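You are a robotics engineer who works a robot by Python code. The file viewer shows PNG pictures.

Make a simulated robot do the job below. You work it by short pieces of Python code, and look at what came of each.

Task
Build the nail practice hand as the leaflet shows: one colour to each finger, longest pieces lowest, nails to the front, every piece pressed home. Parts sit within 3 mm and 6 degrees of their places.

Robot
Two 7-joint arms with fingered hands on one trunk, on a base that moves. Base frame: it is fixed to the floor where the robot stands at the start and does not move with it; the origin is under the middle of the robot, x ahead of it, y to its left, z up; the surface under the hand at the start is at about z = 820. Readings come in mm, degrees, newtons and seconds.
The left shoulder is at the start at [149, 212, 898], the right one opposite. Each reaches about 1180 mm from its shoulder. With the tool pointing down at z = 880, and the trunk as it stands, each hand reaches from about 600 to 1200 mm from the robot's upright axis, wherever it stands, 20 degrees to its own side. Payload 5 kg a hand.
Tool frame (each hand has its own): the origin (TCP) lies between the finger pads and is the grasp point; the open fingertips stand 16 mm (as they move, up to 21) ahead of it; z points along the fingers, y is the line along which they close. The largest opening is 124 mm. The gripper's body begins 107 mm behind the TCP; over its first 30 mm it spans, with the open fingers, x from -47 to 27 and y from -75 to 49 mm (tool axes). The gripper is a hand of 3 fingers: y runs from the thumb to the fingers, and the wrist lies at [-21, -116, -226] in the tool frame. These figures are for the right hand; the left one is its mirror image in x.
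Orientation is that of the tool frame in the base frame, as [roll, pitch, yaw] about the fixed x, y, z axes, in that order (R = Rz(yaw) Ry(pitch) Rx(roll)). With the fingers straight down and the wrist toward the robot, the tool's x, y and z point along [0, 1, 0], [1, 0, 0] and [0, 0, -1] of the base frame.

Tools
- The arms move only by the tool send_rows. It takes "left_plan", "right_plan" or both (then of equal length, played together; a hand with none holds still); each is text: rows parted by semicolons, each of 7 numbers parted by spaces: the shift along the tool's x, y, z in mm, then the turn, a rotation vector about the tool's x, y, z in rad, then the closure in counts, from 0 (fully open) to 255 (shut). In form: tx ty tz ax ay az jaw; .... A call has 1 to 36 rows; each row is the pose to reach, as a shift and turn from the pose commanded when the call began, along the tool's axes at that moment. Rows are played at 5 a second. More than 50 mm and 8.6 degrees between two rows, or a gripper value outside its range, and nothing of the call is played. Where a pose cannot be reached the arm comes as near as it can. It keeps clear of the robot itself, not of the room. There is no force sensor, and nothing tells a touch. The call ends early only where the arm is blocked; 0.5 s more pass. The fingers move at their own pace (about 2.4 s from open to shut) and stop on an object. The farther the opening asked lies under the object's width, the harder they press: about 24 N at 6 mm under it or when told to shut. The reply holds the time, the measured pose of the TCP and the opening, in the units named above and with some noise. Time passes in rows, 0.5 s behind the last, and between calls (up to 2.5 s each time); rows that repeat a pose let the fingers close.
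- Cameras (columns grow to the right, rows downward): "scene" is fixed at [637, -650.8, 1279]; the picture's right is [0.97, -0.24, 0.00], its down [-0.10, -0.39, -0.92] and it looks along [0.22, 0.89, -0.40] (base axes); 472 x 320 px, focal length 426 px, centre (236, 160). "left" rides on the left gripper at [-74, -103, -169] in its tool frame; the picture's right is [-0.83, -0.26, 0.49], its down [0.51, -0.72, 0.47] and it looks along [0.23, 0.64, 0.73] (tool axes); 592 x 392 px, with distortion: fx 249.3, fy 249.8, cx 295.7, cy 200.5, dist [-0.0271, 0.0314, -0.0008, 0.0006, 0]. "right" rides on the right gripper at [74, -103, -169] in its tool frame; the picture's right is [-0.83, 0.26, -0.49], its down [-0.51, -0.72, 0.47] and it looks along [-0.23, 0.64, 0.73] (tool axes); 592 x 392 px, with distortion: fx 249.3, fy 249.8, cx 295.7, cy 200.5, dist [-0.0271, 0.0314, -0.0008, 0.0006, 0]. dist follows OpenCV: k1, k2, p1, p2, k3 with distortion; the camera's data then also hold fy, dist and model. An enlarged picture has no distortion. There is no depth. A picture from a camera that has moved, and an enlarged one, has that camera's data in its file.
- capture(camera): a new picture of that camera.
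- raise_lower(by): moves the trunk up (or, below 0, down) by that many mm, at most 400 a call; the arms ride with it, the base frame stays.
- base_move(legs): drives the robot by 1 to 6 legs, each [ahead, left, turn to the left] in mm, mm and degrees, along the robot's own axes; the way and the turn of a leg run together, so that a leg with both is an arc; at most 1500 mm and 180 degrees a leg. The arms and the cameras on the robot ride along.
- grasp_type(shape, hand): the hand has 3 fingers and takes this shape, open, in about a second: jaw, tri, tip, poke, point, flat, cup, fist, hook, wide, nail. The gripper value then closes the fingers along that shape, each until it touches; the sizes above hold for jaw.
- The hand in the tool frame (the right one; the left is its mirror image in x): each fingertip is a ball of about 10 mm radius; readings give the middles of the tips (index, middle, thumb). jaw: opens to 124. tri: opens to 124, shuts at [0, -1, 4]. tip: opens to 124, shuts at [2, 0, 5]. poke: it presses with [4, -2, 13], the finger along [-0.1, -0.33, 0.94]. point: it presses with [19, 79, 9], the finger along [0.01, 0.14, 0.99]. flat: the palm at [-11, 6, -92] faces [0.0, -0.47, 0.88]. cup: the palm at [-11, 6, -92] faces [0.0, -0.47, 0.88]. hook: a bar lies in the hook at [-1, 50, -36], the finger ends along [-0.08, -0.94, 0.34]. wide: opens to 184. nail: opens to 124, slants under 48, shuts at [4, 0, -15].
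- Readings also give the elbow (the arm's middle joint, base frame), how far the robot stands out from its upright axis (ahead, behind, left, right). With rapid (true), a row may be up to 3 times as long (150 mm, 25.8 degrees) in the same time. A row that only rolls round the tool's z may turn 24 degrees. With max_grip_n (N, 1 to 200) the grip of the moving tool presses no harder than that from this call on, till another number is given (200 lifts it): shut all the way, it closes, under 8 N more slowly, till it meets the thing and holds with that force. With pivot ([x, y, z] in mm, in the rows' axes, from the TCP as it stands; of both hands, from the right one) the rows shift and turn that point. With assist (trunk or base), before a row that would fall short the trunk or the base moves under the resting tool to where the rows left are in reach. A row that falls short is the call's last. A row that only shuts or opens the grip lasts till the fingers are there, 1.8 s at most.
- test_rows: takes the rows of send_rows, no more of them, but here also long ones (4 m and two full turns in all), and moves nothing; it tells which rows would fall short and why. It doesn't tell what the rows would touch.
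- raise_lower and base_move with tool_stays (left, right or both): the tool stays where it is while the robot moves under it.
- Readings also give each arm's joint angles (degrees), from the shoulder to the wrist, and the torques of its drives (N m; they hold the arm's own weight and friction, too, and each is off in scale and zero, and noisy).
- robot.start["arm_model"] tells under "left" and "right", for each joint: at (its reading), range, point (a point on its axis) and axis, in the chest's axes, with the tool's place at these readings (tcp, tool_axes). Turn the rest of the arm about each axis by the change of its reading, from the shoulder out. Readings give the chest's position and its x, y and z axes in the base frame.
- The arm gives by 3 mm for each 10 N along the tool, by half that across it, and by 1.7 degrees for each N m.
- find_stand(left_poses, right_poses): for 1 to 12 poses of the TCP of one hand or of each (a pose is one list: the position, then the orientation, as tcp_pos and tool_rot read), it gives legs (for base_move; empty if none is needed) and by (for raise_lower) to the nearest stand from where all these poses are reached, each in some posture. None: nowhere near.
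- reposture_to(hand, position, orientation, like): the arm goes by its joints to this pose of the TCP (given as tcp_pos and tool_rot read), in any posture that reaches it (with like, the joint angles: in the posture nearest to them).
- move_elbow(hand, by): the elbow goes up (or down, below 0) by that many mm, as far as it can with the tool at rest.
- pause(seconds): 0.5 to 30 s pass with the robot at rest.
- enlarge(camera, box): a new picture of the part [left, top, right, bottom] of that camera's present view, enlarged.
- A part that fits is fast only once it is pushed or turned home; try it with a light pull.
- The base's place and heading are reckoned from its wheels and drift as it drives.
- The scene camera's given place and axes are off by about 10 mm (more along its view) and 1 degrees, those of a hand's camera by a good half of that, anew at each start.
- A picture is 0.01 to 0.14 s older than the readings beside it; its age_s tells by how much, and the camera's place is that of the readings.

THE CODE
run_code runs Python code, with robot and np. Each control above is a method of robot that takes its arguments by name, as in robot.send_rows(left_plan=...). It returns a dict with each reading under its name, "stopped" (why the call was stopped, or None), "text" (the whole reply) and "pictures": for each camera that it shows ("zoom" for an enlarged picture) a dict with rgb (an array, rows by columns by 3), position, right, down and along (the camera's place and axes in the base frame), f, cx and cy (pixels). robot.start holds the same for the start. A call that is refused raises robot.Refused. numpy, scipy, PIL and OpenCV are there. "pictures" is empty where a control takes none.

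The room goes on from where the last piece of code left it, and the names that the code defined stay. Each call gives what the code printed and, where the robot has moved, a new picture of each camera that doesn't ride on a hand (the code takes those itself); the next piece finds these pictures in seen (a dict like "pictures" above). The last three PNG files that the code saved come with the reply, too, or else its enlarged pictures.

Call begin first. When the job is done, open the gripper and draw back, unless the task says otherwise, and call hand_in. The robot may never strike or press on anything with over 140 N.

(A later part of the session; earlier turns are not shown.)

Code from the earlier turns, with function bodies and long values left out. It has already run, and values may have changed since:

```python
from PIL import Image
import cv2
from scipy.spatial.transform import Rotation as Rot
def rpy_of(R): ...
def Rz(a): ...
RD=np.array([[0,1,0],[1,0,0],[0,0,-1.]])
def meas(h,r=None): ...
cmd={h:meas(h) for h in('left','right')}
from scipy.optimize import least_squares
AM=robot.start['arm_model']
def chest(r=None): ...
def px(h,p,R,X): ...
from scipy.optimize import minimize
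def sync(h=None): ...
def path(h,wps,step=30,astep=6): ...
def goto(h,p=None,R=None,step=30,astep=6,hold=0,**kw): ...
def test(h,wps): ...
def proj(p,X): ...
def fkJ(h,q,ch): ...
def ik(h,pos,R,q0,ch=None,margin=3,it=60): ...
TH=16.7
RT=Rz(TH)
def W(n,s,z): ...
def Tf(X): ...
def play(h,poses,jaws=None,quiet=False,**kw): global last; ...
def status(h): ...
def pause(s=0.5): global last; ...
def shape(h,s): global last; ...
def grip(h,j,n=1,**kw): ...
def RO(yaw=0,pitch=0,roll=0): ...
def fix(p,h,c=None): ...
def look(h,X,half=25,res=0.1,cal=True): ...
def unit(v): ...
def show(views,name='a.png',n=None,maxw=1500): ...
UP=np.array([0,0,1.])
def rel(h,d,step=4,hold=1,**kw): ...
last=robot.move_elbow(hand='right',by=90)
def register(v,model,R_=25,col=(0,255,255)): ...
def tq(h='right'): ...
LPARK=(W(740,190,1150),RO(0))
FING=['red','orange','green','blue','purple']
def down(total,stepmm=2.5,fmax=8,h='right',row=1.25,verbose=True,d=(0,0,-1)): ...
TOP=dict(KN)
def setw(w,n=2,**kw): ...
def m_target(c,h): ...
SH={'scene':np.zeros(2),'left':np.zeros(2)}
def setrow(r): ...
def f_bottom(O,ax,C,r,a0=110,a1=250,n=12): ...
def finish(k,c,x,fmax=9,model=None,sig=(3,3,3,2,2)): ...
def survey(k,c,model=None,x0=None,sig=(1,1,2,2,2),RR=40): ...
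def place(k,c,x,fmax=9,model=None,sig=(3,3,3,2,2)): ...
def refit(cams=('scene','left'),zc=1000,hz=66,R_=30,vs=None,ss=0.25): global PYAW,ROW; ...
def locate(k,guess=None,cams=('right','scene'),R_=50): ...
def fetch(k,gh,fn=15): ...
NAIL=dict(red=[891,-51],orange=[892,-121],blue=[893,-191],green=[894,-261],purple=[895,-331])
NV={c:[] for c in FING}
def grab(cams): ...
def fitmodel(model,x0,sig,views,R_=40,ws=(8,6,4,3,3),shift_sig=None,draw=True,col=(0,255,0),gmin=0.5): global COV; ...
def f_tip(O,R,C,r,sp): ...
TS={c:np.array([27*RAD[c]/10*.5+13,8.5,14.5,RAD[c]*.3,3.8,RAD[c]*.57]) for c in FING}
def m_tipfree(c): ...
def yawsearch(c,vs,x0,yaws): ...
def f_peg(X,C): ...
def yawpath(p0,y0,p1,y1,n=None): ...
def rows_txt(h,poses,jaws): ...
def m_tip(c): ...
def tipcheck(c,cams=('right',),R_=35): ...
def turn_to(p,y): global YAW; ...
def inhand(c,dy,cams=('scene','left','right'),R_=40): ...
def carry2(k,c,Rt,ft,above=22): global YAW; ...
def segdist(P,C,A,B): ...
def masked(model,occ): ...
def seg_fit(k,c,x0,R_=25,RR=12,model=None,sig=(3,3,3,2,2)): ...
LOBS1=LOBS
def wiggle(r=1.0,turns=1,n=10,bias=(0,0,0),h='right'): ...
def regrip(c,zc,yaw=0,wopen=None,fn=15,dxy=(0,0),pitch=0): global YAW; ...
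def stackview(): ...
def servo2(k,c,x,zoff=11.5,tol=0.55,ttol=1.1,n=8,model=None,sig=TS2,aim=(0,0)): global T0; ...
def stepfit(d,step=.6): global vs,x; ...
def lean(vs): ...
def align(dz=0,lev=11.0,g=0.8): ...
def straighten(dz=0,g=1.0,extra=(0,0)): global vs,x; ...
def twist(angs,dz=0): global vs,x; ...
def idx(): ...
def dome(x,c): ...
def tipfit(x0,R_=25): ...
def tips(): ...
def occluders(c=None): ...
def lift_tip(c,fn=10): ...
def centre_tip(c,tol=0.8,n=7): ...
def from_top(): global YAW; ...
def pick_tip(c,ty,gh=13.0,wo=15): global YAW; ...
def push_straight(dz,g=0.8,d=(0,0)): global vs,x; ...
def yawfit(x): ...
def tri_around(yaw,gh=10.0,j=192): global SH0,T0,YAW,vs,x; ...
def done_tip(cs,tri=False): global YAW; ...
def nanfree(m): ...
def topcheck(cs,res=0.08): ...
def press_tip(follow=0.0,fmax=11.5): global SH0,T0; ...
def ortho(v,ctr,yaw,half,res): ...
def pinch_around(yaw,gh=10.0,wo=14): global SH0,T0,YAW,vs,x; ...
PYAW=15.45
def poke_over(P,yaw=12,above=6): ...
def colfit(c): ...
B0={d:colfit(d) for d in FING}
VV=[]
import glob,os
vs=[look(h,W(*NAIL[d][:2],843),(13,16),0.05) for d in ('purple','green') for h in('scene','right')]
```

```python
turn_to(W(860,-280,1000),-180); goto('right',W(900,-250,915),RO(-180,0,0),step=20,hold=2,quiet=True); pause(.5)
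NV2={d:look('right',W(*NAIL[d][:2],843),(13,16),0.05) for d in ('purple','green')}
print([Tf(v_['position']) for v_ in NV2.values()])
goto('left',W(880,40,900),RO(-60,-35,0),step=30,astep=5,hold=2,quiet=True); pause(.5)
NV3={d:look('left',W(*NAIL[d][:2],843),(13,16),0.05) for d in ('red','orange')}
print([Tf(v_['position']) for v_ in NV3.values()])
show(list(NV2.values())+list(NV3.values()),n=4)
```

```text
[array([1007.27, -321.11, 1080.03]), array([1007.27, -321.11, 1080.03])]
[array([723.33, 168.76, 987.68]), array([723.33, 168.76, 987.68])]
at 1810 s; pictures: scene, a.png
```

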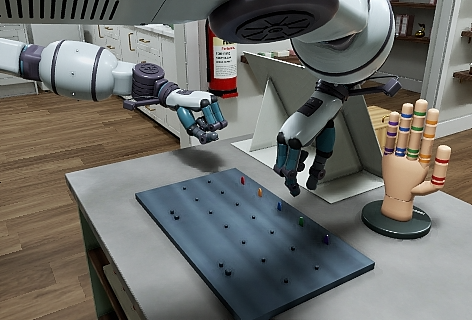

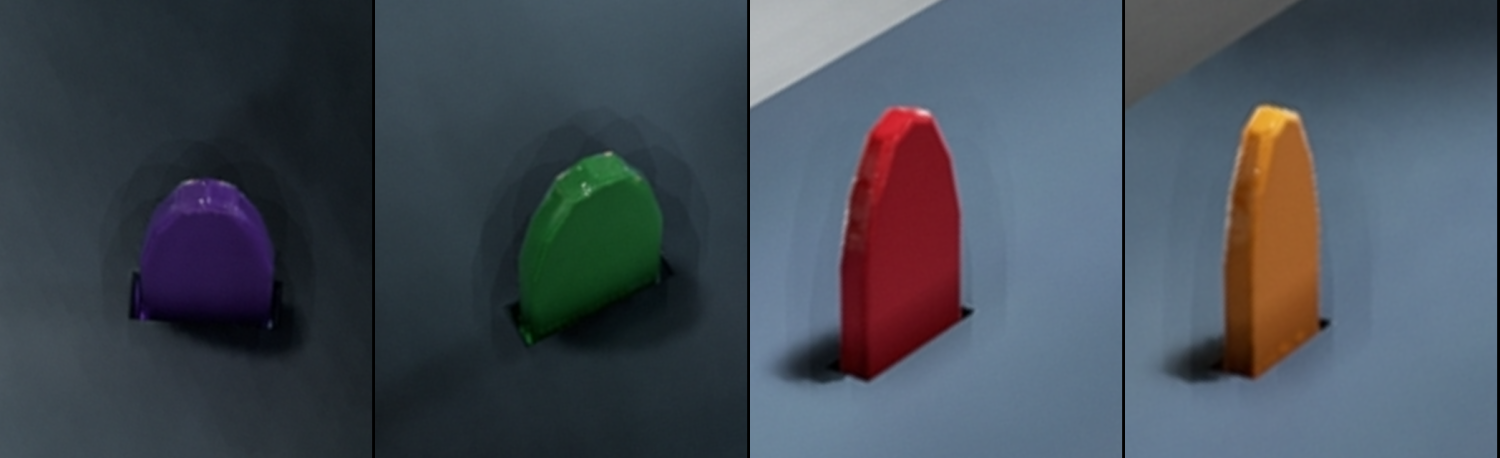

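```python
goto('right',W(880,-250,1000),RO(-180),step=20,quiet=True); goto('right',W(810,-130,985),RO(-164),step=20,hold=2,quiet=True); YAW=-164
ims=[]
for s_,j in (('tip',249),('nail',249),('nail',225)):
    shape('right',s_); grip('right',j,6,max_grip_n=6); pause(1.0); pm,Rm=meas('right'); print(s_,j,last['right_grip_width'],last['right_fingertips'])
    v=look('left',pm+[0,0,12],(42,36),0.12); im=v['rgb'].copy()
    for P in [pm]+[pm+Rm@np.array(f) for f in (last['right_fingertips'][0],last['right_fingertips'][2])]: cv2.drawMarker(im,tuple(proj(v,P[None])[0].astype(int)),(0,255,0),cv2.MARKER_CROSS,12,1)
    ims.append(im)
show(ims,n=2)
```

```text
tip 249 0.3 [[3.2, 11.3, 5.5], [-13.1, -4.3, -56.9], [0.8, -12.3, 4.7]]
nail 249 4.0 [[6.4, 12.1, -14.8], [-13.1, -4.3, -56.9], [3.4, -13.0, -16.3]]
nail 225 15.9 [[5.2, 18.1, -14.7], [-12.8, -3.6, -55.5], [2.6, -18.9, -16.5]]
at 1831 s; pictures: scene, a.png
```

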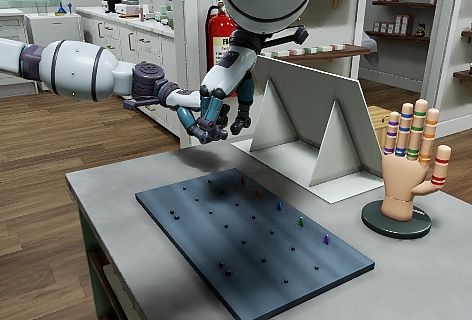

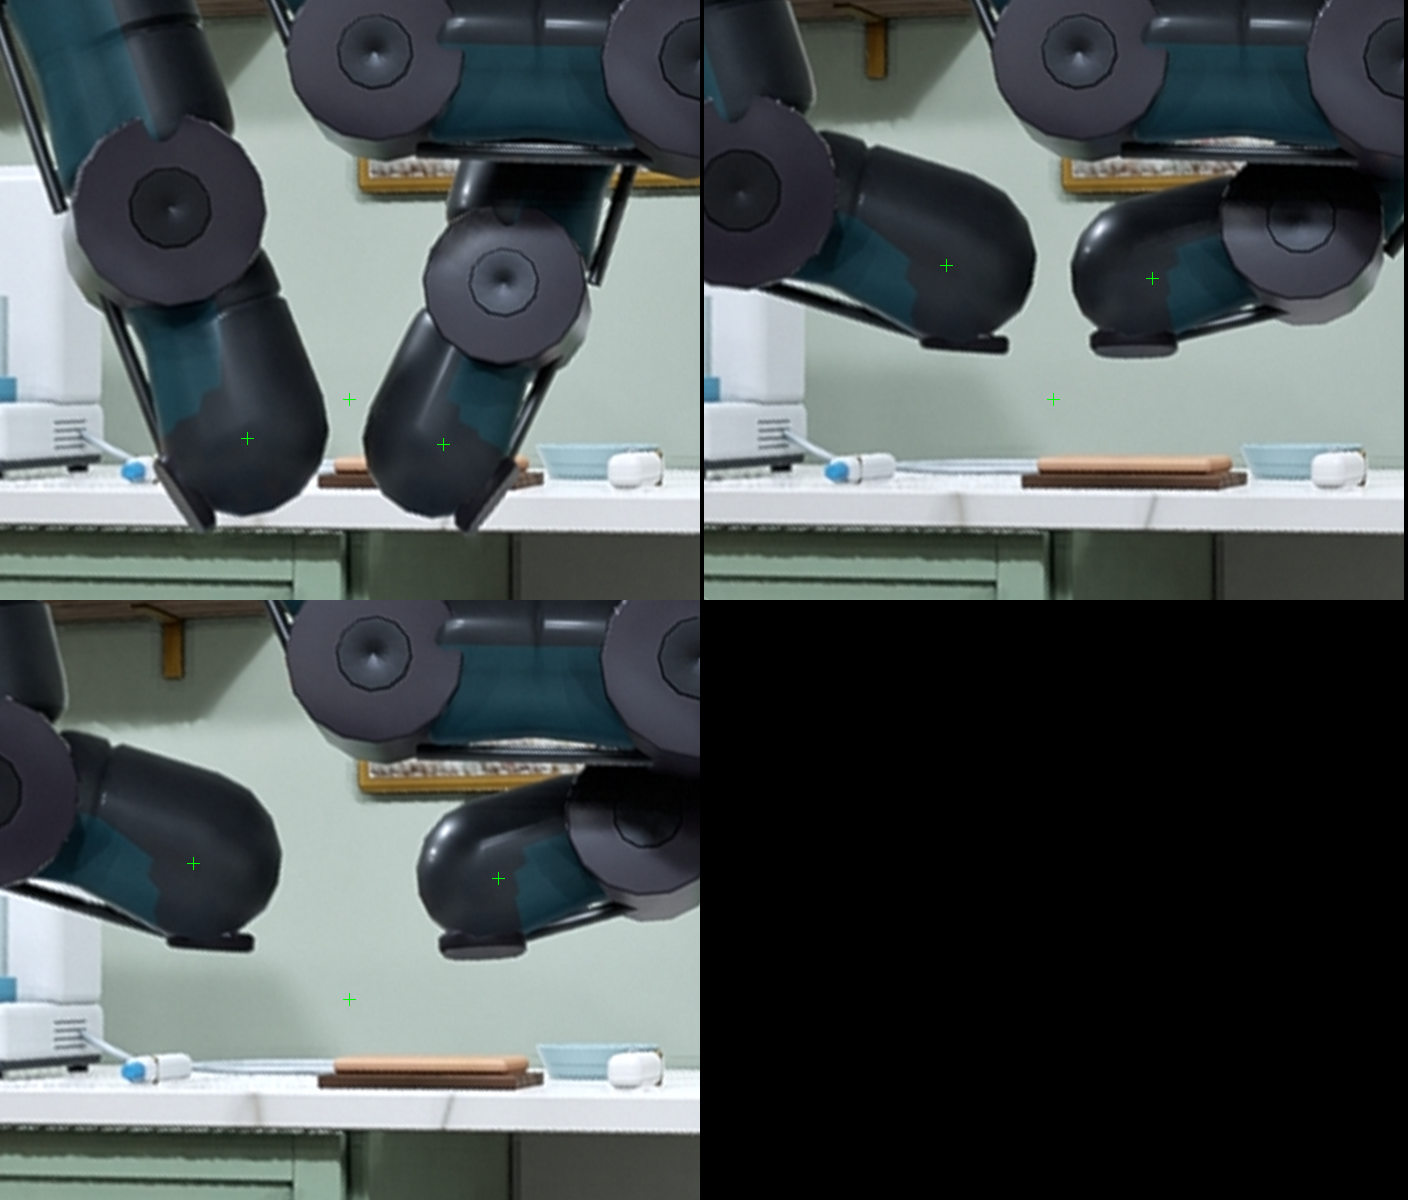

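```python
shape('right','tip'); setw(16,3)
turn_to(W(800,-330,1080),0)
goto('left',W(850,-110,930),RO(-5,-40,0),step=30,astep=5,hold=2,quiet=True); pause(.5)
def face(v,ctr,yaw,half,res):
    z=fix(v['zoom'],v['h']); hx,hy=half; a=np.arange(-hx,hx,res); b=np.arange(-hy,hy,res); A,B=np.meshgrid(a,b)
    ex=Rz(TH+yaw)@[0,-1.,0]; P=ctr+A[...,None]*ex-B[...,None]*UP; u=proj(z,P.reshape(-1,3)).reshape(*A.shape,2).astype(np.float32)
    return cv2.remap(z['rgb'],u[...,0],u[...,1],cv2.INTER_CUBIC)
NV4={d:look('left',W(*NAIL[d][:2],843),(13,16),0.05) for d in NAIL}; print(Tf(NV4['red']['position']))
NV5={d:look('scene',W(*NAIL[d][:2],843),(13,16),0.05) for d in NAIL}
ims=[face(NV4[d],W(NAIL[d][0]-1.4,NAIL[d][1],843),0.8,(9,14),0.035) for d in NAIL]
for im in ims:
    for yy in np.arange(0,28,2): im[int(yy/.035),::5]=255
    for xx in np.arange(1,18,2): im[::5,int(xx/.035)]=255
show(ims,n=3)
```

```text
[ 647.67 -165.47  999.96]
at 1847 s; pictures: scene, a.png
```

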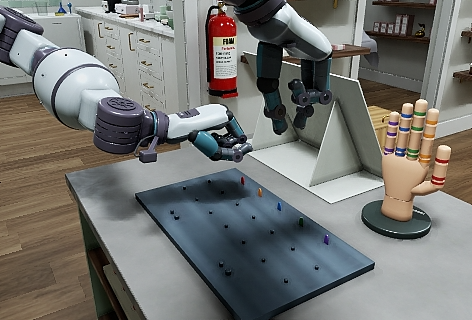

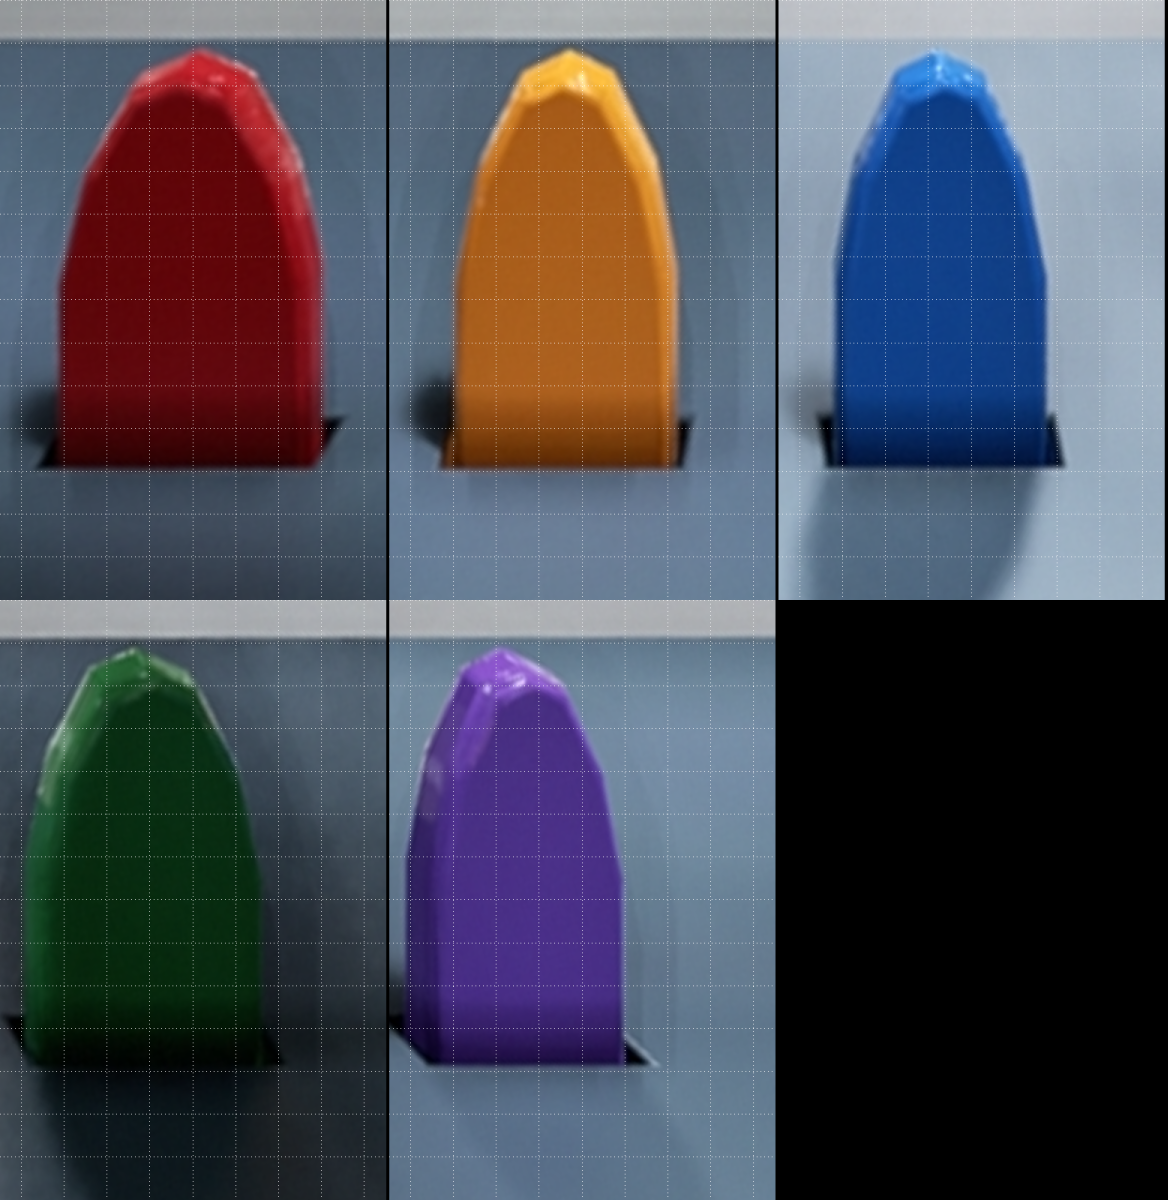

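```python
goto('left',W(850,-20,1050),RO(0,-35,0),step=30,astep=5,hold=2,quiet=True); pause(.5)
pl=fix(robot.enlarge(camera='left',box=[0,0,592,392])['pictures']['zoom'],'left'); ps=fix(robot.enlarge(camera='scene',box=[190,20,450,240])['pictures']['zoom'],'scene')
print(pl['rgb'].shape,ps['rgb'].shape,Tf(pl['position']))
Image.fromarray(pl['rgb']).resize((pl['rgb'].shape[1]*2,pl['rgb'].shape[0]*2),Image.LANCZOS).save('l.png'); Image.fromarray(ps['rgb']).resize((ps['rgb'].shape[1]*2,ps['rgb'].shape[0]*2),Image.LANCZOS).save('r.png')
```

```text
NOTE ['left hand out of reach, approached as far as the arm can: row 2 (row 2: joint 5 at its end (1 is at the shoulder); short by 16.0 mm and 1.0 degrees)']
STOPPED None
left t 1848.0 T [848.25 -83.27 967.3 ] rpyT [ -0.38 -38.8   -3.76] err [ -1.75 -63.27 -82.7 ] [-0.43 -3.79 -3.99] w 0.0 q [66.3, 48.3, -72.2, 123.4, 163.8, 66.7, -97.8]
Traceback (most recent call last):
  File "code188", line 1, in <module>
    goto('left',W(850,-20,1050),RO(0,-35,0),step=30,astep=5,hold=2,quiet=True); pause(.5)
    ~~~~^^^^^^^^^^^^^^^^^^^^^^^^^^^^^^^^^^^^^^^^^^^^^^^^^^^^^^^^^^^^^^^^^^^^^^
  File "code8", line 38, in goto
    return play(h,poses,**kw)
  File "code19", line 17, in play
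    print('STOPPED',r['stopped']); status(h); sync(h); raise RuntimeError('stopped')
                                                       ^^^^^^^^^^^^^^^^^^^^^^^^^^^^^
RuntimeError: stopped
at 1848 s; pictures: scene
```

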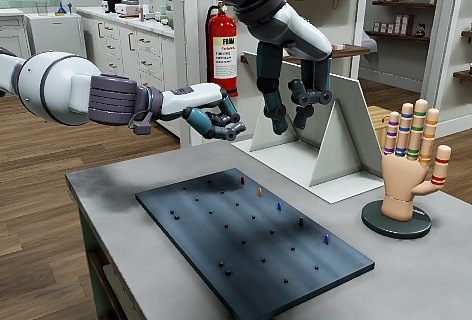

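```python
goto('left',W(860,-60,1000),RO(-20,-28,0),step=20,astep=4,quiet=True); goto('left',*LOBS1,step=25,astep=5,hold=2); pause(.5)
pl=fix(robot.capture(camera='left')['pictures']['left'],'left'); ps=fix(robot.enlarge(camera='scene',box=[190,20,450,240])['pictures']['zoom'],'scene')
print(pl['rgb'].shape,ps['rgb'].shape,Tf(pl['position']))
Image.fromarray(pl['rgb']).resize((pl['rgb'].shape[1]*2,pl['rgb'].shape[0]*2),Image.LANCZOS).save('l.png'); Image.fromarray(ps['rgb']).resize((ps['rgb'].shape[1]*2,ps['rgb'].shape[0]*2),Image.LANCZOS).save('r.png')
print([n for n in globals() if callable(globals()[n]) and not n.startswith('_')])
```

```text
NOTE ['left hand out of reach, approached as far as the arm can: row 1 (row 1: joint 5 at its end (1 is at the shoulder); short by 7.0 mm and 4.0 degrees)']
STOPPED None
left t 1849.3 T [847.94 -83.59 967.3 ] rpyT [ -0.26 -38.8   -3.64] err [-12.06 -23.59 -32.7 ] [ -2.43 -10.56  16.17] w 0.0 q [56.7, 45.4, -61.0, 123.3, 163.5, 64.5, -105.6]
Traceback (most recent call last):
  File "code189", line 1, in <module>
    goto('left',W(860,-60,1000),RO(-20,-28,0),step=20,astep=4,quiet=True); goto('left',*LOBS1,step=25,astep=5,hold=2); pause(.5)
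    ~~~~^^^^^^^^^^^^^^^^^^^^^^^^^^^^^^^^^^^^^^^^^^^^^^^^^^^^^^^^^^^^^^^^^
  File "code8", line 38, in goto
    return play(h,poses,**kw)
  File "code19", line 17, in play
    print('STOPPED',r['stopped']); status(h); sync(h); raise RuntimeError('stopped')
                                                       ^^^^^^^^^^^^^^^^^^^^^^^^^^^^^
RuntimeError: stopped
at 1849 s; pictures: scene
```

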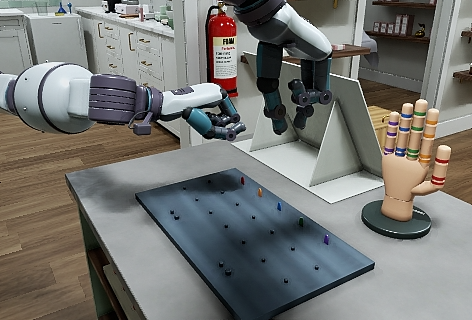

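```python
q0=np.array(last['left_joint angles']); ch=chest(); print(Tf(np.array(last['left_elbow'])),Tf(ch[0]))
pm,Rm=meas('left')
for nm,p,R in [('pitch-25',pm,RO(-4,-25,0)),('yaw-25',pm,RO(-25,-38,0)),('yaw+15',pm,RO(15,-38,0)),('fwd',pm+W(60,0,0),Rm),('up',pm+W(0,0,60),Rm),('left',pm+W(0,60,0),Rm),('roll+15',pm,RO(-4,-38,15)),('roll-15',pm,RO(-4,-38,-15)),('LOBS1',*LOBS1),('LPARK',*LPARK)]:
    q,e=ik('left',p,R,q0,margin=-40); print(nm,np.round(q),round(e,1))
rng=np.random.default_rng(0); rg=np.array(AM['left']['range'])
def sols(h,p,R,n=60):
    out=[]; rg=np.array(AM[h]['range'])
    for i in range(n):
        q,e=ik(h,p,R,rng.uniform(rg[:,0],rg[:,1]),margin=5)
        if e<1:
            P=fkJ(h,q,ch)[3]; out.append((np.round(q),np.round(Tf(np.array(P[3]))),np.round(Tf(np.array(P[5])))))
    return out
for p,R in [(W(1200,-200,1020),RO(-90,-20,0)),(W(1200,-200,1020),RO(-75,-25,-15))]:
    so=sols('left',p,R,40); print(len(so))
    for s_ in sorted(so,key=lambda a:-a[1][2])[:8]: print('  ',*s_)
```

```text
[ 404.7   338.69 1032.6 ] [ 165.56 -194.27 1315.4 ]
pitch-25 [  64.   45.  -61.  122.  185.   71. -114.] 0.2
yaw-25 [  62.   55.  -64.  120.  176.   36. -111.] 0.1
yaw+15 [  56.   35.  -60.  121.  156.   87. -105.] 0.0
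fwd [  61.   43.  -61.  115.  167.   60. -107.] 0.0
up [  61.   46.  -59.  127.  170.   69. -109.] 0.1
left [  55.   53.  -59.  124.  165.   59. -103.] 0.1
roll+15 [  60.   39.  -65.  122.  159.   81. -115.] 0.2
roll-15 [ 55.  51. -58. 122. 169.  46. -97.] 0.0
LOBS1 [  85.   53.  -77.  113.  204.   45. -120.] 0.3
LPARK [ 180.   29. -187.  128.  204.   15.  -54.] 51.0
0
0
at 1849 s; pictures: none, as the robot has not moved
```

```python
def simpath(h,wps,q0=None,step=30,astep=6,show_=True):
    q=np.array(last[h+'_joint angles']) if q0 is None else q0; Q=[]
    for p,R in path(h,wps,step,astep):
        q,e=ik(h,p,R,q,margin=-30); Q.append(np.r_[q,e])
    Q=np.array(Q)
    if show_: print('min',np.round(Q.min(0)),'max',np.round(Q.max(0)))
    return Q
wps=[(pm+W(-20,0,0),RO(10,-45,10)),(W(740,20,990),RO(10,-55,15)),(W(700,120,1040),RO(10,-60,15))]
Q=simpath('left',wps); r=test('left',wps)
so=sols('left',*LPARK,30)
for s_ in sorted(so,key=lambda a:-a[1][2])[:20]: print('  ',*s_)
```

```text
min [  43.   34.  -67.  121.  129.   72. -109.    0.] max [ 56.  66. -61. 141. 159.  95. -94.   0.]
every row is in reach
left fingertips at the last pose, as now bent (base frame): [[596.0, 267.0, 1069.0], [580.0, 283.0, 1069.0], [648.0, 288.0, 1067.0]]
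   [ 165.  -15.  141.  125.  -77.  -43. -109.] [ 475.  -78. 1676.] [ 624.  211. 1375.]
   [165. -15. 141. 125. 103.  43.  71.] [ 475.  -78. 1676.] [ 624.  211. 1375.]
   [164. -16. 140. 125. 104.  44.  72.] [ 479.  -85. 1671.] [ 624.  211. 1376.]
   [   6.  142.   -6.  125. -102.   18. -113.] [ 304.  317. 1663.] [ 624.  211. 1375.]
   [   6.  142.   -6.  125. -102.   18. -113.] [ 304.  317. 1663.] [ 624.  211. 1375.]
   [  6. 142.  -6. 125.  78. -18.  67.] [ 304.  317. 1663.] [ 624.  211. 1375.]
   [  6. 141.  -5. 125.  79. -19.  67.] [ 303.  320. 1661.] [ 624.  211. 1376.]
   [ 162.  -18.  138.  125.  -76.  -47. -107.] [ 488. -102. 1658.] [ 624.  211. 1375.]
   [  4. 116.  12. 125.  76. -45.  56.] [ 272.  445. 1507.] [ 624.  211. 1375.]
   [ -0. 111.  19. 125.  75. -51.  54.] [ 270.  462. 1467.] [ 624.  211. 1375.]
   [ 165.   77. -141.  125. -107.   60. -130.] [ 273.  480. 1398.] [ 624.  211. 1375.]
   [ 165.   77. -141.  125. -107.   60. -130.] [ 273.  480. 1398.] [ 624.  211. 1375.]
   [ 147.   80. -120.  125.   71.  -65.   49.] [ 276.  485. 1360.] [ 624.  211. 1375.]
   [-55.  99.  83. 125.  70. -69.  47.] [ 280.  487. 1332.] [ 624.  211. 1375.]
   [-61.  99.  90. 125.  70. -70.  47.] [ 281.  487. 1325.] [ 624.  211. 1375.]
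   [ 118.   81.  -90.  125. -110.   70. -133.] [ 281.  487. 1324.] [ 624.  211. 1376.]
   [ 70.  76. -36. 125.  66. -80.  43.] [ 296.  479. 1246.] [ 624.  211. 1375.]
   [ 57.  69. -18. 125.  63. -88.  39.] [ 314.  462. 1183.] [ 624.  211. 1375.]
   [ 57.  69. -18. 125.  62. -88.  39.] [ 314.  461. 1181.] [ 624.  211. 1375.]
   [ 55.  67. -16. 125.  62. -90.  38.] [ 318.  456. 1168.] [ 624.  211. 1376.]
at 1849 s; pictures: scene
```

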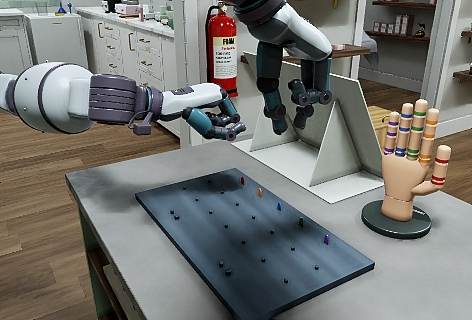

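```python
play('left',path('left',wps+[(W(720,190,1120),RO(10,-55,15))],step=25,astep=5))
last=robot.reposture_to(hand='left',position=list(map(float,LPARK[0])),orientation=list(map(float,Rot.from_matrix(LPARK[1]).as_euler('xyz',degrees=True))),like=[140,80,-112,125,71,-66,49]); print(last['stopped']); sync('left'); status('left')
goto('left',*LOBS1,step=25,astep=5,hold=2); pause(.5)
pl=fix(robot.capture(camera='left')['pictures']['left'],'left'); ps=fix(robot.enlarge(camera='scene',box=[190,20,450,240])['pictures']['zoom'],'scene')
print(pl['rgb'].shape,ps['rgb'].shape,Tf(pl['position']))
Image.fromarray(pl['rgb']).resize((pl['rgb'].shape[1]*2,pl['rgb'].shape[0]*2),Image.LANCZOS).save('l.png'); Image.fromarray(ps['rgb']).resize((ps['rgb'].shape[1]*2,ps['rgb'].shape[0]*2),Image.LANCZOS).save('r.png')
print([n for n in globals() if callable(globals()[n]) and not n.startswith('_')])
```

```text
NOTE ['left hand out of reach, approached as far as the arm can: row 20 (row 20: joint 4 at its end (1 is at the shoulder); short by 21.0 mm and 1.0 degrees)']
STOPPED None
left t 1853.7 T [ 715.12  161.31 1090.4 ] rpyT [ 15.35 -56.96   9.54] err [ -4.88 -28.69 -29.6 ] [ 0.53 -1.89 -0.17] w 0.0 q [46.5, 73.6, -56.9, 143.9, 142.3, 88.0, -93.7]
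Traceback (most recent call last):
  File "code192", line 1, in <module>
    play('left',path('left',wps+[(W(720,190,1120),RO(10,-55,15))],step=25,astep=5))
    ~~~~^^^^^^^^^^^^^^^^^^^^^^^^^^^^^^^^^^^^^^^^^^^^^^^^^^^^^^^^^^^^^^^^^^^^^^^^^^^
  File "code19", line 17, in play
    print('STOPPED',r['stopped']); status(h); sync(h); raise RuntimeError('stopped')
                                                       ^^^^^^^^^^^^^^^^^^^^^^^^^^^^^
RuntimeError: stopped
at 1854 s; pictures: scene
```

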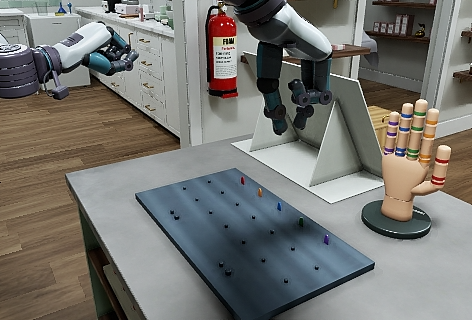

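```python
last=robot.reposture_to(hand='left',position=list(map(float,LPARK[0])),orientation=list(map(float,Rot.from_matrix(LPARK[1]).as_euler('xyz',degrees=True))),like=[140,80,-112,125,71,-66,49]); print(last['stopped']); sync('left'); status('left')
goto('left',*LOBS1,step=25,astep=5,hold=2); pause(.5)
pl=fix(robot.capture(camera='left')['pictures']['left'],'left'); ps=fix(robot.enlarge(camera='scene',box=[190,20,450,240])['pictures']['zoom'],'scene')
print(pl['rgb'].shape,ps['rgb'].shape,Tf(pl['position']))
Image.fromarray(pl['rgb']).resize((pl['rgb'].shape[1]*2,pl['rgb'].shape[0]*2),Image.LANCZOS).save('l.png'); Image.fromarray(ps['rgb']).resize((ps['rgb'].shape[1]*2,ps['rgb'].shape[0]*2),Image.LANCZOS).save('r.png')
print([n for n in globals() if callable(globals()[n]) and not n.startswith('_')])
```

```text
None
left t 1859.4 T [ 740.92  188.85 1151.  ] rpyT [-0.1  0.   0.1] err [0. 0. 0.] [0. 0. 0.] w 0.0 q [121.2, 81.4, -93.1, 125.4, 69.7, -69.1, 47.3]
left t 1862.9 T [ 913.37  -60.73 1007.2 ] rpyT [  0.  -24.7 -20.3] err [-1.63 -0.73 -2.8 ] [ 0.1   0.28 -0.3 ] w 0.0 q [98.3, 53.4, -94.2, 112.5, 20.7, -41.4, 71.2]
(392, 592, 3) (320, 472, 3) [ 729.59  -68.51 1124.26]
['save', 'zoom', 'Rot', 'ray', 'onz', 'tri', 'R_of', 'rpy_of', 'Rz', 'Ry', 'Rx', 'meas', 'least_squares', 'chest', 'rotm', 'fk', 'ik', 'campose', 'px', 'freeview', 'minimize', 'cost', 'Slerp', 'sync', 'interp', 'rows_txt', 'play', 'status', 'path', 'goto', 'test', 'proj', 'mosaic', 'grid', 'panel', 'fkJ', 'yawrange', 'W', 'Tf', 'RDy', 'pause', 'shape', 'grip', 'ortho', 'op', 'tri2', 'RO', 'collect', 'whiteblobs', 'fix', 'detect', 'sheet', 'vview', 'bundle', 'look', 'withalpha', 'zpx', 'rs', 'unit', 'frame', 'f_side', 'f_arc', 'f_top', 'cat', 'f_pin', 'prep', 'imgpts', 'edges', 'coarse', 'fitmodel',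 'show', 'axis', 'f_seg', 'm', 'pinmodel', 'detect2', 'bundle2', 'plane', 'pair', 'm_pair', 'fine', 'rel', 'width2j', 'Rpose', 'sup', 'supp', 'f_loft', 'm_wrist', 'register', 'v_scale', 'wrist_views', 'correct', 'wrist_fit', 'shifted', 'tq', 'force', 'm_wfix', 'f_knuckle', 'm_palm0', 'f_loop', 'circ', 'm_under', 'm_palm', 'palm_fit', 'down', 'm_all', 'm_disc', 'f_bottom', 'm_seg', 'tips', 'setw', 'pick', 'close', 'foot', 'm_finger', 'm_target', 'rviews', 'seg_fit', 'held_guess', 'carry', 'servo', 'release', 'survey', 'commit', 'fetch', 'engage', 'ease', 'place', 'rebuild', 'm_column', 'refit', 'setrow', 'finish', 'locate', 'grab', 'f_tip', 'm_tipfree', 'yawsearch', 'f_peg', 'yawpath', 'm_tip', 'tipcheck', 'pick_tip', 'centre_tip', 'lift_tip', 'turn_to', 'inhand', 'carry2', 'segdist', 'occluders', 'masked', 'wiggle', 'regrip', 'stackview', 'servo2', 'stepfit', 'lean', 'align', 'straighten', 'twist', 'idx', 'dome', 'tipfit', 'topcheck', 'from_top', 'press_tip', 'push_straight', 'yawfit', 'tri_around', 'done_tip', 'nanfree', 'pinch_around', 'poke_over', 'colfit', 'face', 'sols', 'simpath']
at 1863 s; pictures: scene, l.png, r.png
```

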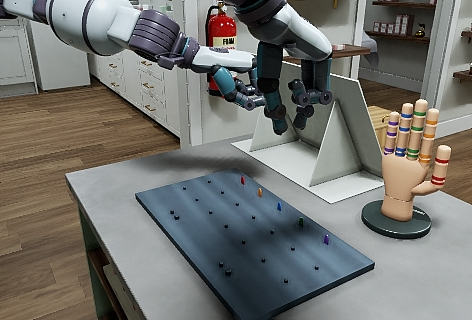

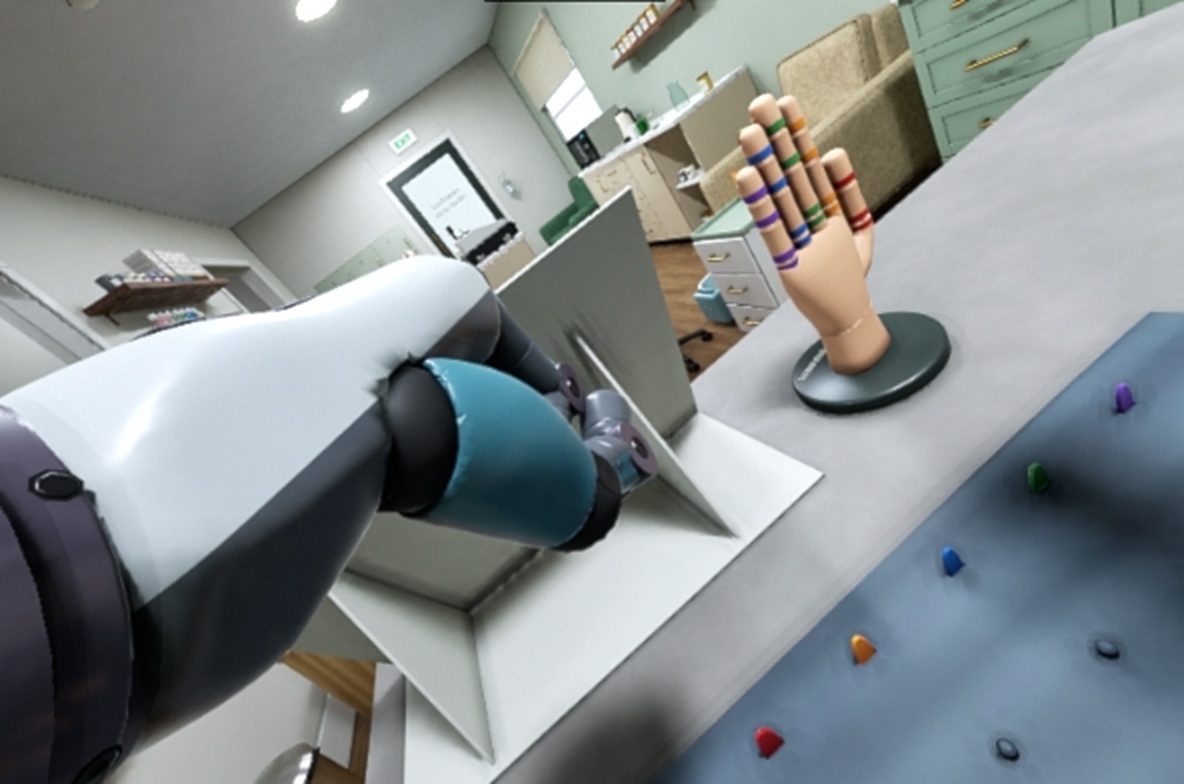

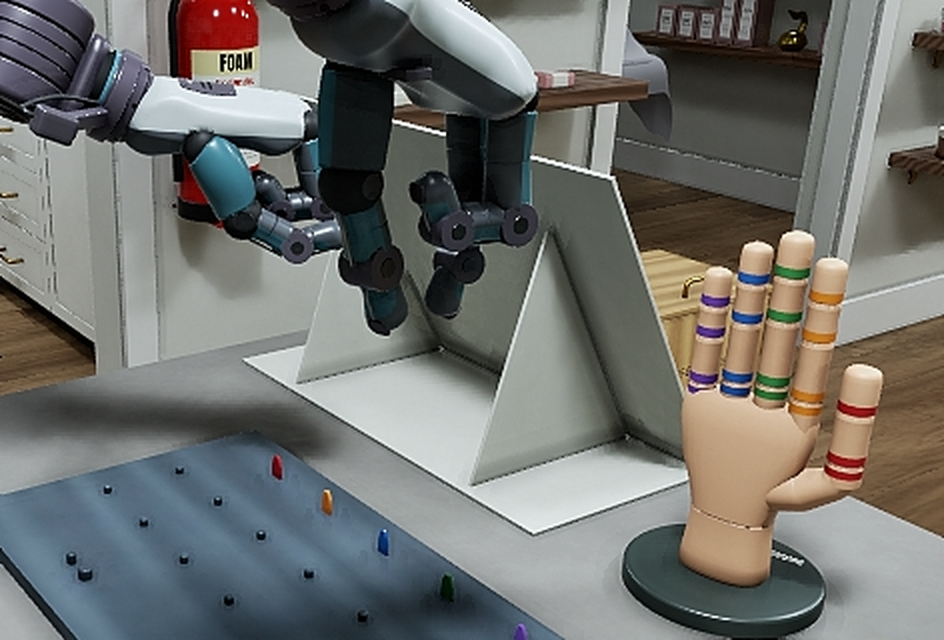

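```python
def rayf(p,u,v):
    def f(a): return proj(p,(p['position']+500*(p['along']+a[0]*p['right']+a[1]*p['down']))[None])[0]-[u,v]
    a=least_squares(f,[0,0]).x; return p['position'],unit(p['along']+a[0]*p['right']+a[1]*p['down'])
def tri3(*rays):
    A=sum(np.eye(3)-np.outer(d,d) for o,d in rays); b=sum((np.eye(3)-np.outer(d,d))@o for o,d in rays); X=np.linalg.solve(A,b); return X,[np.linalg.norm(np.cross(X-o,d)) for o,d in rays]
for nm,a,b in [('top',(630,186),(614,176)),('basecorner',(824,475),(532,532)),('gusset top',(577,337),(548,228))]:
    X,e=tri3(rayf(pl,a[0]/2,a[1]/2),rayf(ps,b[0]/2,b[1]/2)); print(nm,Tf(X),np.round(e,1))
for p,u,v in[(pl,698,411),(ps,244,358)]:
    o,d=rayf(p,u/2,v/2); print(Tf(o+d*(823-o[2])/d[2]))
```

```text
top [1061.72 -209.48 1083.98] [0.9 0.9]
basecorner [1018.2  -208.72  821.64] [0.6 0.6]
gusset top [1087.6  -124.12 1021.19] [3.7 3.7]
[1208.44 -205.82  823.  ]
[1011.79  208.04  823.  ]
at 1863 s; pictures: none, as the robot has not moved
```

```python
ch=chest(); rg=np.array(AM['left']['range'])
TG=[TOP[d]+[0,0,20]+Rz(TH+PYAW)@[6,0,0] for d in FING]
def leafdist(X):
    t=Tf(X) if X.ndim==1 else X@RT
    a=np.array([1061,1084.]);b=np.array([1208,823.]); p=t[...,[0,2]]-a; d=b-a; u=np.clip(p@d/(d@d),0,1); e=np.linalg.norm(p-u[...,None]*d,axis=-1)
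    return np.hypot(e,np.maximum(np.abs(t[...,1])-210,0))
def lbody(q):
    p,R,J,P=fkJ('left',q,ch); cam=p+R@[-74,-103,-169]
    S=[(p+R@np.array(v,float),r) for v,r in(([0,0,-25],32),([3,20,-60],48),([3,-30,-70],45),([5,0,-110],52),([10,-50,-150],50),([21,-116,-226],62),([15,-85,-190],52))]+[(cam,32)]
    S+=[(P[5]+(P[3]-P[5])*u,68) for u in(.2,.4,.6,.8,1)]
    return p,R,cam,np.array([s[0] for s in S]),np.array([s[1] for s in S])
def lcost(q,az0=80,full=False):
    p,R,cam,S,r=lbody(q); d=Tf(cam-TG[2]); az=np.degrees(np.arctan2(d[1],d[0])); el=np.degrees(np.arctan2(d[2],np.hypot(*d[:2]))); dist=np.linalg.norm(d)
    U=np.array([px('left',p,R,X) for X in TG]); out=np.maximum(0,np.abs(U[:,0]-296)-230).max()+np.maximum(0,np.abs(U[:,1]-196)-140).max()+(1000 if U[:,2].min()<0 else 0)
    cl=(leafdist(S)-r).min(); St=S@RT; cr=(np.hypot(St[:,0]-1075,St[:,1]+345)-r).min()
    los=min((np.linalg.norm(np.cross(S[:7]-cam,unit(X-cam)),axis=1)-r[:7]).min() for X in TG)
    lf=min(leafdist(cam+(X-cam)*np.linspace(0,1,40)[:,None]).min() for X in TG)
    jm=np.minimum(q-rg[:,0],rg[:,1]-q).min(); h=lambda v:max(0,v)**2
    cst=h(az-az0)/4+h(el-30)/2+h(18-el)+h(dist-320)/100+h(out)/10+h(35-cl)+h(150-cr)+h(8-los)+h(10-lf)+h(12-jm)*3+h(35-q[3])
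    return (cst,dict(az=az,el=el,dist=dist,out=out,leaf=cl,right=cr,los=los,lf=lf,jm=jm)) if full else cst
res=[]; qs=np.array(last['left_joint angles'])
for i in range(24):
    q=np.clip(qs+rng.normal(0,1,7)*[20,15,25,20,50,30,50]+[0,0,0,-50,0,0,0],rg[:,0]+10,rg[:,1]-10)
    o=minimize(lcost,q,method='BFGS',options=dict(maxiter=70)); res.append((o.fun,o.x))
res.sort(key=lambda a:a[0])
for f_,q in res[:10]:
    p,R,cam,S,r=lbody(q); print(round(f_,1),np.round(q),'tcp',np.round(Tf(p)),'rpy',np.round(rpy_of(RT.T@R@RD)),'cam',np.round(Tf(cam)),{a:round(float(b)) for a,b in lcost(q,full=True)[1].items()})
```

```text
0.0 [  62.  -11.  -57.   82.  -28. -103.  160.] tcp [ 923. -407.  995.] rpy [-61.  18.  84.] cam [ 806. -448. 1166.] {'az': -159, 'el': 18, 'dist': 320, 'out': 0, 'leaf': 212, 'right': 150, 'los': 17, 'lf': 86, 'jm': 12}
2.2 [  90.   14.  -43.   38.  136. -100.  136.] tcp [1018. -195. 1226.] rpy [ 126.   39. -152.] cam [1133.  -27. 1168.] {'az': 82, 'el': 18, 'dist': 330, 'out': 0, 'leaf': 57, 'right': 150, 'los': 8, 'lf': 26, 'jm': 15}
24.3 [ 114.   13. -112.   35.  -10.   43.    6.] tcp [1231. -175. 1155.] rpy [  74.   24. -119.] cam [1120.    4. 1174.] {'az': 85, 'el': 17, 'dist': 360, 'out': 3, 'leaf': 74, 'right': 150, 'los': 8, 'lf': 21, 'jm': 33}
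43.1 [ 129.  -10. -117.   85.   20.  -85.   46.] tcp [ 958. -449. 1230.] rpy [ 79. -16. -52.] cam [ 762. -491. 1162.] {'az': -155, 'el': 15, 'dist': 374, 'out': 5, 'leaf': 287, 'right': 149, 'los': 7, 'lf': 86, 'jm': 13}
599.8 [ -59.  139.   66.  107.   43.  -16. -120.] tcp [ 956. -213. 1158.] rpy [161.  80. -66.] cam [ 890.  -25. 1228.] {'az': 123, 'el': 23, 'dist': 406, 'out': 0, 'leaf': 105, 'right': 170, 'los': 9, 'lf': 35, 'jm': 7}
878.7 [ 121.   20.  -91.  130.   42. -110.  163.] tcp [ 747. -301. 1255.] rpy [-48.  -6.  48.] cam [ 610. -339. 1411.] {'az': -180, 'el': 36, 'dist': 591, 'out': 0, 'leaf': 353, 'right': 315, 'los': 14, 'lf': 86, 'jm': 5}
8596.3 [  95.  -57. -171.   38.   50. -149. -130.] tcp [ 629. -577. 1130.] rpy [-139.   -4.  106.] cam [ 496. -717. 1043.] {'az': -148, 'el': -2, 'dist': 705, 'out': 45, 'leaf': 544, 'right': 487, 'los': -5, 'lf': 86, 'jm': -34}
97389.2 [107.  46. -89.  48.  77. -38. 130.] tcp [1200.  366. 1155.] rpy [-67.  39.  78.] cam [1078.  397. 1325.] {'az': 91, 'el': 19, 'dist': 780, 'out': 976, 'leaf': 164, 'right': 654, 'los': 29, 'lf': 11, 'jm': 42}
100000.0 [ 96.  12. -72.  36. -35. -72. 132.] tcp [1263.  115. 1217.] rpy [-62. -51.  95.] cam [1166.  -72. 1227.] {'az': 74, 'el': 30, 'dist': 320, 'out': 1000, 'leaf': 35, 'right': 238, 'los': 8, 'lf': 46, 'jm': 34}
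100465.6 [ 119.   42. -115.   87.   44. -102.  117.] tcp [ 969.  256. 1072.] rpy [  1. -25.  73.] cam [ 995.   77. 1181.] {'az': 103, 'el': 15, 'dist': 442, 'out': 1000, 'leaf': 67, 'right': 390, 'los': -5, 'lf': 8, 'jm': 13}
at 1863 s; pictures: none, as the robot has not moved
```

```python
def lcost2(q):
    cst,d=lcost(q,az0=72,full=True); return cst+(1e4 if d['az']<0 else 0)+max(0,42-q[3])**2+max(0,22-q[1])**2*.3+max(0,25-abs(q[5]))**2*.3
res2=[]
for q1 in ([114,13,-112,35,-10,43,6],[90,14,-43,38,136,-100,136],[110,20,-100,45,40,-40,-20],[110,20,-100,45,90,-60,-60],[110,20,-100,45,130,-50,-120]):
    for i in range(5):
        o=minimize(lcost2,np.array(q1,float)+rng.normal(0,8,7),method='BFGS',options=dict(maxiter=120)); res2.append((o.fun,o.x))
res2.sort(key=lambda a:a[0])
for f_,q in res2[:14]:
    p,R,cam,S,r=lbody(q); print(round(f_,1),np.round(q),'tcp',np.round(Tf(p)),'rpy',np.round(rpy_of(RT.T@R@RD)),'cam',np.round(Tf(cam)),'elb',np.round(Tf(S[-1])),{a:round(float(b)) for a,b in lcost(q,full=True)[1].items()})
```

```text
20.8 [108.  19. -90.  42. 144. -93. 110.] tcp [1000. -201. 1161.] rpy [ 90.  70. 168.] cam [1138.  -58. 1233.] elb [ 644.  147. 1294.] {'az': 80, 'el': 30, 'dist': 329, 'out': 0, 'leaf': 35, 'right': 150, 'los': 16, 'lf': 39, 'jm': 20}
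20.8 [108.  19. -90.  42. 144. -93. 111.] tcp [1000. -201. 1161.] rpy [ 90.  70. 167.] cam [1138.  -58. 1233.] elb [ 644.  147. 1293.] {'az': 80, 'el': 30, 'dist': 329, 'out': 0, 'leaf': 35, 'right': 150, 'los': 16, 'lf': 39, 'jm': 20}
21.8 [105.  19. -82.  42. -41.  95. -67.] tcp [ 999. -202. 1166.] rpy [ 92.  69. 170.] cam [1138.  -57. 1233.] elb [ 644.  146. 1278.] {'az': 80, 'el': 30, 'dist': 330, 'out': 0, 'leaf': 40, 'right': 150, 'los': 15, 'lf': 39, 'jm': 20}
25.8 [105.  20. -84.  42. 152. -96. 109.] tcp [ 983. -208. 1206.] rpy [ 123.   65. -164.] cam [1131.  -61. 1234.] elb [ 642.  151. 1274.] {'az': 82, 'el': 31, 'dist': 327, 'out': 0, 'leaf': 61, 'right': 150, 'los': 12, 'lf': 38, 'jm': 12}
54.7 [106.  21. -97.  42.  10.  56. -64.] tcp [1169. -180. 1239.] rpy [ 129.   39. -113.] cam [1164.   22. 1178.] elb [ 638.  163. 1276.] {'az': 79, 'el': 17, 'dist': 384, 'out': 1, 'leaf': 61, 'right': 149, 'los': 8, 'lf': 28, 'jm': 40}
80.1 [ 102.   17.  -75.   42.  125.  -44. -160.] tcp [1224. -171. 1164.] rpy [  77.   25. -117.] cam [1112.    7. 1176.] elb [ 646.  131. 1261.] {'az': 86, 'el': 18, 'dist': 364, 'out': 3, 'leaf': 72, 'right': 150, 'los': 8, 'lf': 19, 'jm': 12}
80.1 [ 102.   17.  -75.   42.  125.  -44. -160.] tcp [1224. -171. 1164.] rpy [  77.   25. -117.] cam [1112.    7. 1176.] elb [ 646.  131. 1261.] {'az': 86, 'el': 18, 'dist': 364, 'out': 3, 'leaf': 72, 'right': 150, 'los': 8, 'lf': 19, 'jm': 12}
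80.1 [ 102.   17.  -75.   42.  125.  -44. -160.] tcp [1224. -171. 1164.] rpy [  77.   25. -117.] cam [1112.    7. 1176.] elb [ 646.  131. 1261.] {'az': 86, 'el': 18, 'dist': 364, 'out': 3, 'leaf': 72, 'right': 150, 'los': 8, 'lf': 19, 'jm': 12}
114.7 [104.  17. -74.  39.  86. -75.  66.] tcp [1120. -104. 1084.] rpy [-27.  35.  30.] cam [1133.  -82. 1294.] elb [ 647.  131. 1276.] {'az': 80, 'el': 41, 'dist': 345, 'out': 11, 'leaf': 33, 'right': 230, 'los': 23, 'lf': 48, 'jm': 37}
178.4 [ 107.   14.  -90.   42.   94.  -41. -121.] tcp [1241. -113. 1091.] rpy [  61.   40. -105.] cam [1081.   -0. 1172.] elb [ 653.  108. 1286.] {'az': 91, 'el': 17, 'dist': 355, 'out': 15, 'leaf': 43, 'right': 178, 'los': 2, 'lf': 12, 'jm': 37}
181.7 [ 110.   14. -102.   42.  -69.   32.   47.] tcp [1255. -122. 1108.] rpy [  69.   42. -105.] cam [1098.    5. 1171.] elb [ 654.  108. 1310.] {'az': 89, 'el': 17, 'dist': 359, 'out': 18, 'leaf': 53, 'right': 181, 'los': 1, 'lf': 16, 'jm': 37}
266.8 [ 102.   24.  -81.   53.  129.  -34. -110.] tcp [1181. -150. 1124.] rpy [ 53. -10. -98.] cam [1018.  -18. 1149.] elb [ 628.  188. 1258.] {'az': 103, 'el': 14, 'dist': 339, 'out': 0, 'leaf': 46, 'right': 150, 'los': 29, 'lf': 7, 'jm': 35}
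268.7 [ 65.  20. -26.  80. 104. -77. 137.] tcp [ 951. -213. 1143.] rpy [ 141.   62. -121.] cam [1017.  -12. 1149.] elb [ 526.  172. 1014.] {'az': 103, 'el': 14, 'dist': 345, 'out': 0, 'leaf': 46, 'right': 169, 'los': 22, 'lf': 7, 'jm': 35}
278.6 [ 82.  34. -66.  79.  81. -57. 114.] tcp [1005. -161.  975.] rpy [-51.  58.  40.] cam [1014.  -42. 1150.] elb [ 553.  264. 1132.] {'az': 104, 'el': 15, 'dist': 317, 'out': 6, 'leaf': 46, 'right': 188, 'los': 24, 'lf': 8, 'jm': 57}
at 1863 s; pictures: none, as the robot has not moved
```

```python
def lcost3(q):
    cst,d=lcost(q,az0=72,full=True); h=lambda v:max(0,v)**2
    return h(d['az']-72)/4+h(d['el']-42)/2+h(d['dist']-340)/100+h(d['out']+0)/3+h(48-d['leaf'])+h(160-d['right'])+h(12-d['los'])+h(15-d['jm'])*3+h(42-q[3])+h(19-q[1])*.3+(1e4 if d['az']<0 else 0)
o=minimize(lcost3,np.array([104,17,-74,39,86,-75,66.]),method='BFGS',options=dict(maxiter=300)); qB=o.x
p,R,cam,S,r=lbody(qB); print(round(o.fun,1),np.round(qB),'tcp',np.round(Tf(p)),'rpy',np.round(rpy_of(RT.T@R@RD)),'cam',np.round(Tf(cam)),'elb',np.round(Tf(S[-1])),{a:round(float(b)) for a,b in lcost(qB,full=True)[1].items()})
print(np.round([px('left',p,R,X) for X in TG]))
LFR=(p.copy(),R.copy()); LMID=(W(900,-20,1200),RO(10,10,-10)); LUP=(LFR[0]+W(-50,0,65),LFR[1])
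wps=[(W(860,0,1120),RO(-5,-10,0)),LMID,LUP,LFR]
Q=simpath('left',wps); print([round(float((leafdist(lbody(q[:7])[3])-r).min())) for q in Q]); t_=test('left',wps)
```

```text
8.3 [109.  17. -90.  42. 111. -61.  81.] tcp [1135. -177. 1110.] rpy [-45.  47.  32.] cam [1148.  -91. 1303.] elb [ 649.  131. 1302.] {'az': 77, 'el': 43, 'dist': 347, 'out': 0, 'leaf': 48, 'right': 168, 'los': 12, 'lf': 53, 'jm': 40}
[[365. 311. 383.]
 [377. 332. 313.]
 [368. 336. 295.]
 [348. 331. 295.]
 [324. 321. 306.]]
min [102.  17. -95.  42.  27. -78.  66.   0.] max [119.  57. -78. 119. 100. -46.  93.   0.]
[112, 123, 136, 151, 167, 164, 163, 163, 165, 169, 154, 141, 128, 116, 104, 94, 84, 77, 70, 66, 63, 51, 46, 48]
every row is in reach
left fingertips at the last pose, as now bent (base frame): [[1128.0, 213.0, 1151.0], [1108.0, 213.0, 1142.0], [1164.0, 184.0, 1118.0]]
at 1863 s; pictures: scene
```

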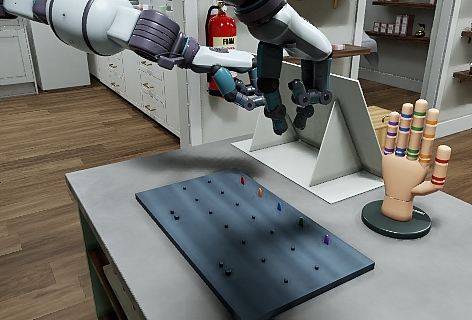

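```python
play('left',path('left',wps[:3],step=20,astep=4)); pause(.5)
q=np.array(last['left_joint angles']); print((leafdist(lbody(q)[3])-r).min(),Tf(np.array(last['left_elbow'])))
Image.fromarray(robot.capture(camera='left')['pictures']['left']['rgb']).resize((1184,784),Image.LANCZOS).save('l.png')
```

```text
left t 1869.9 T [1082.54 -177.88 1173.8 ] rpyT [-44.68  47.27  31.51] err [-2.95 -0.58 -1.64] [ 0.11  0.23 -0.31] w 0.0 q [108.0, 24.8, -78.9, 59.1, 98.9, -67.4, 93.1]
65.53897523062685 [ 626.66  193.59 1301.3 ]
at 1870 s; pictures: scene, l.png
```

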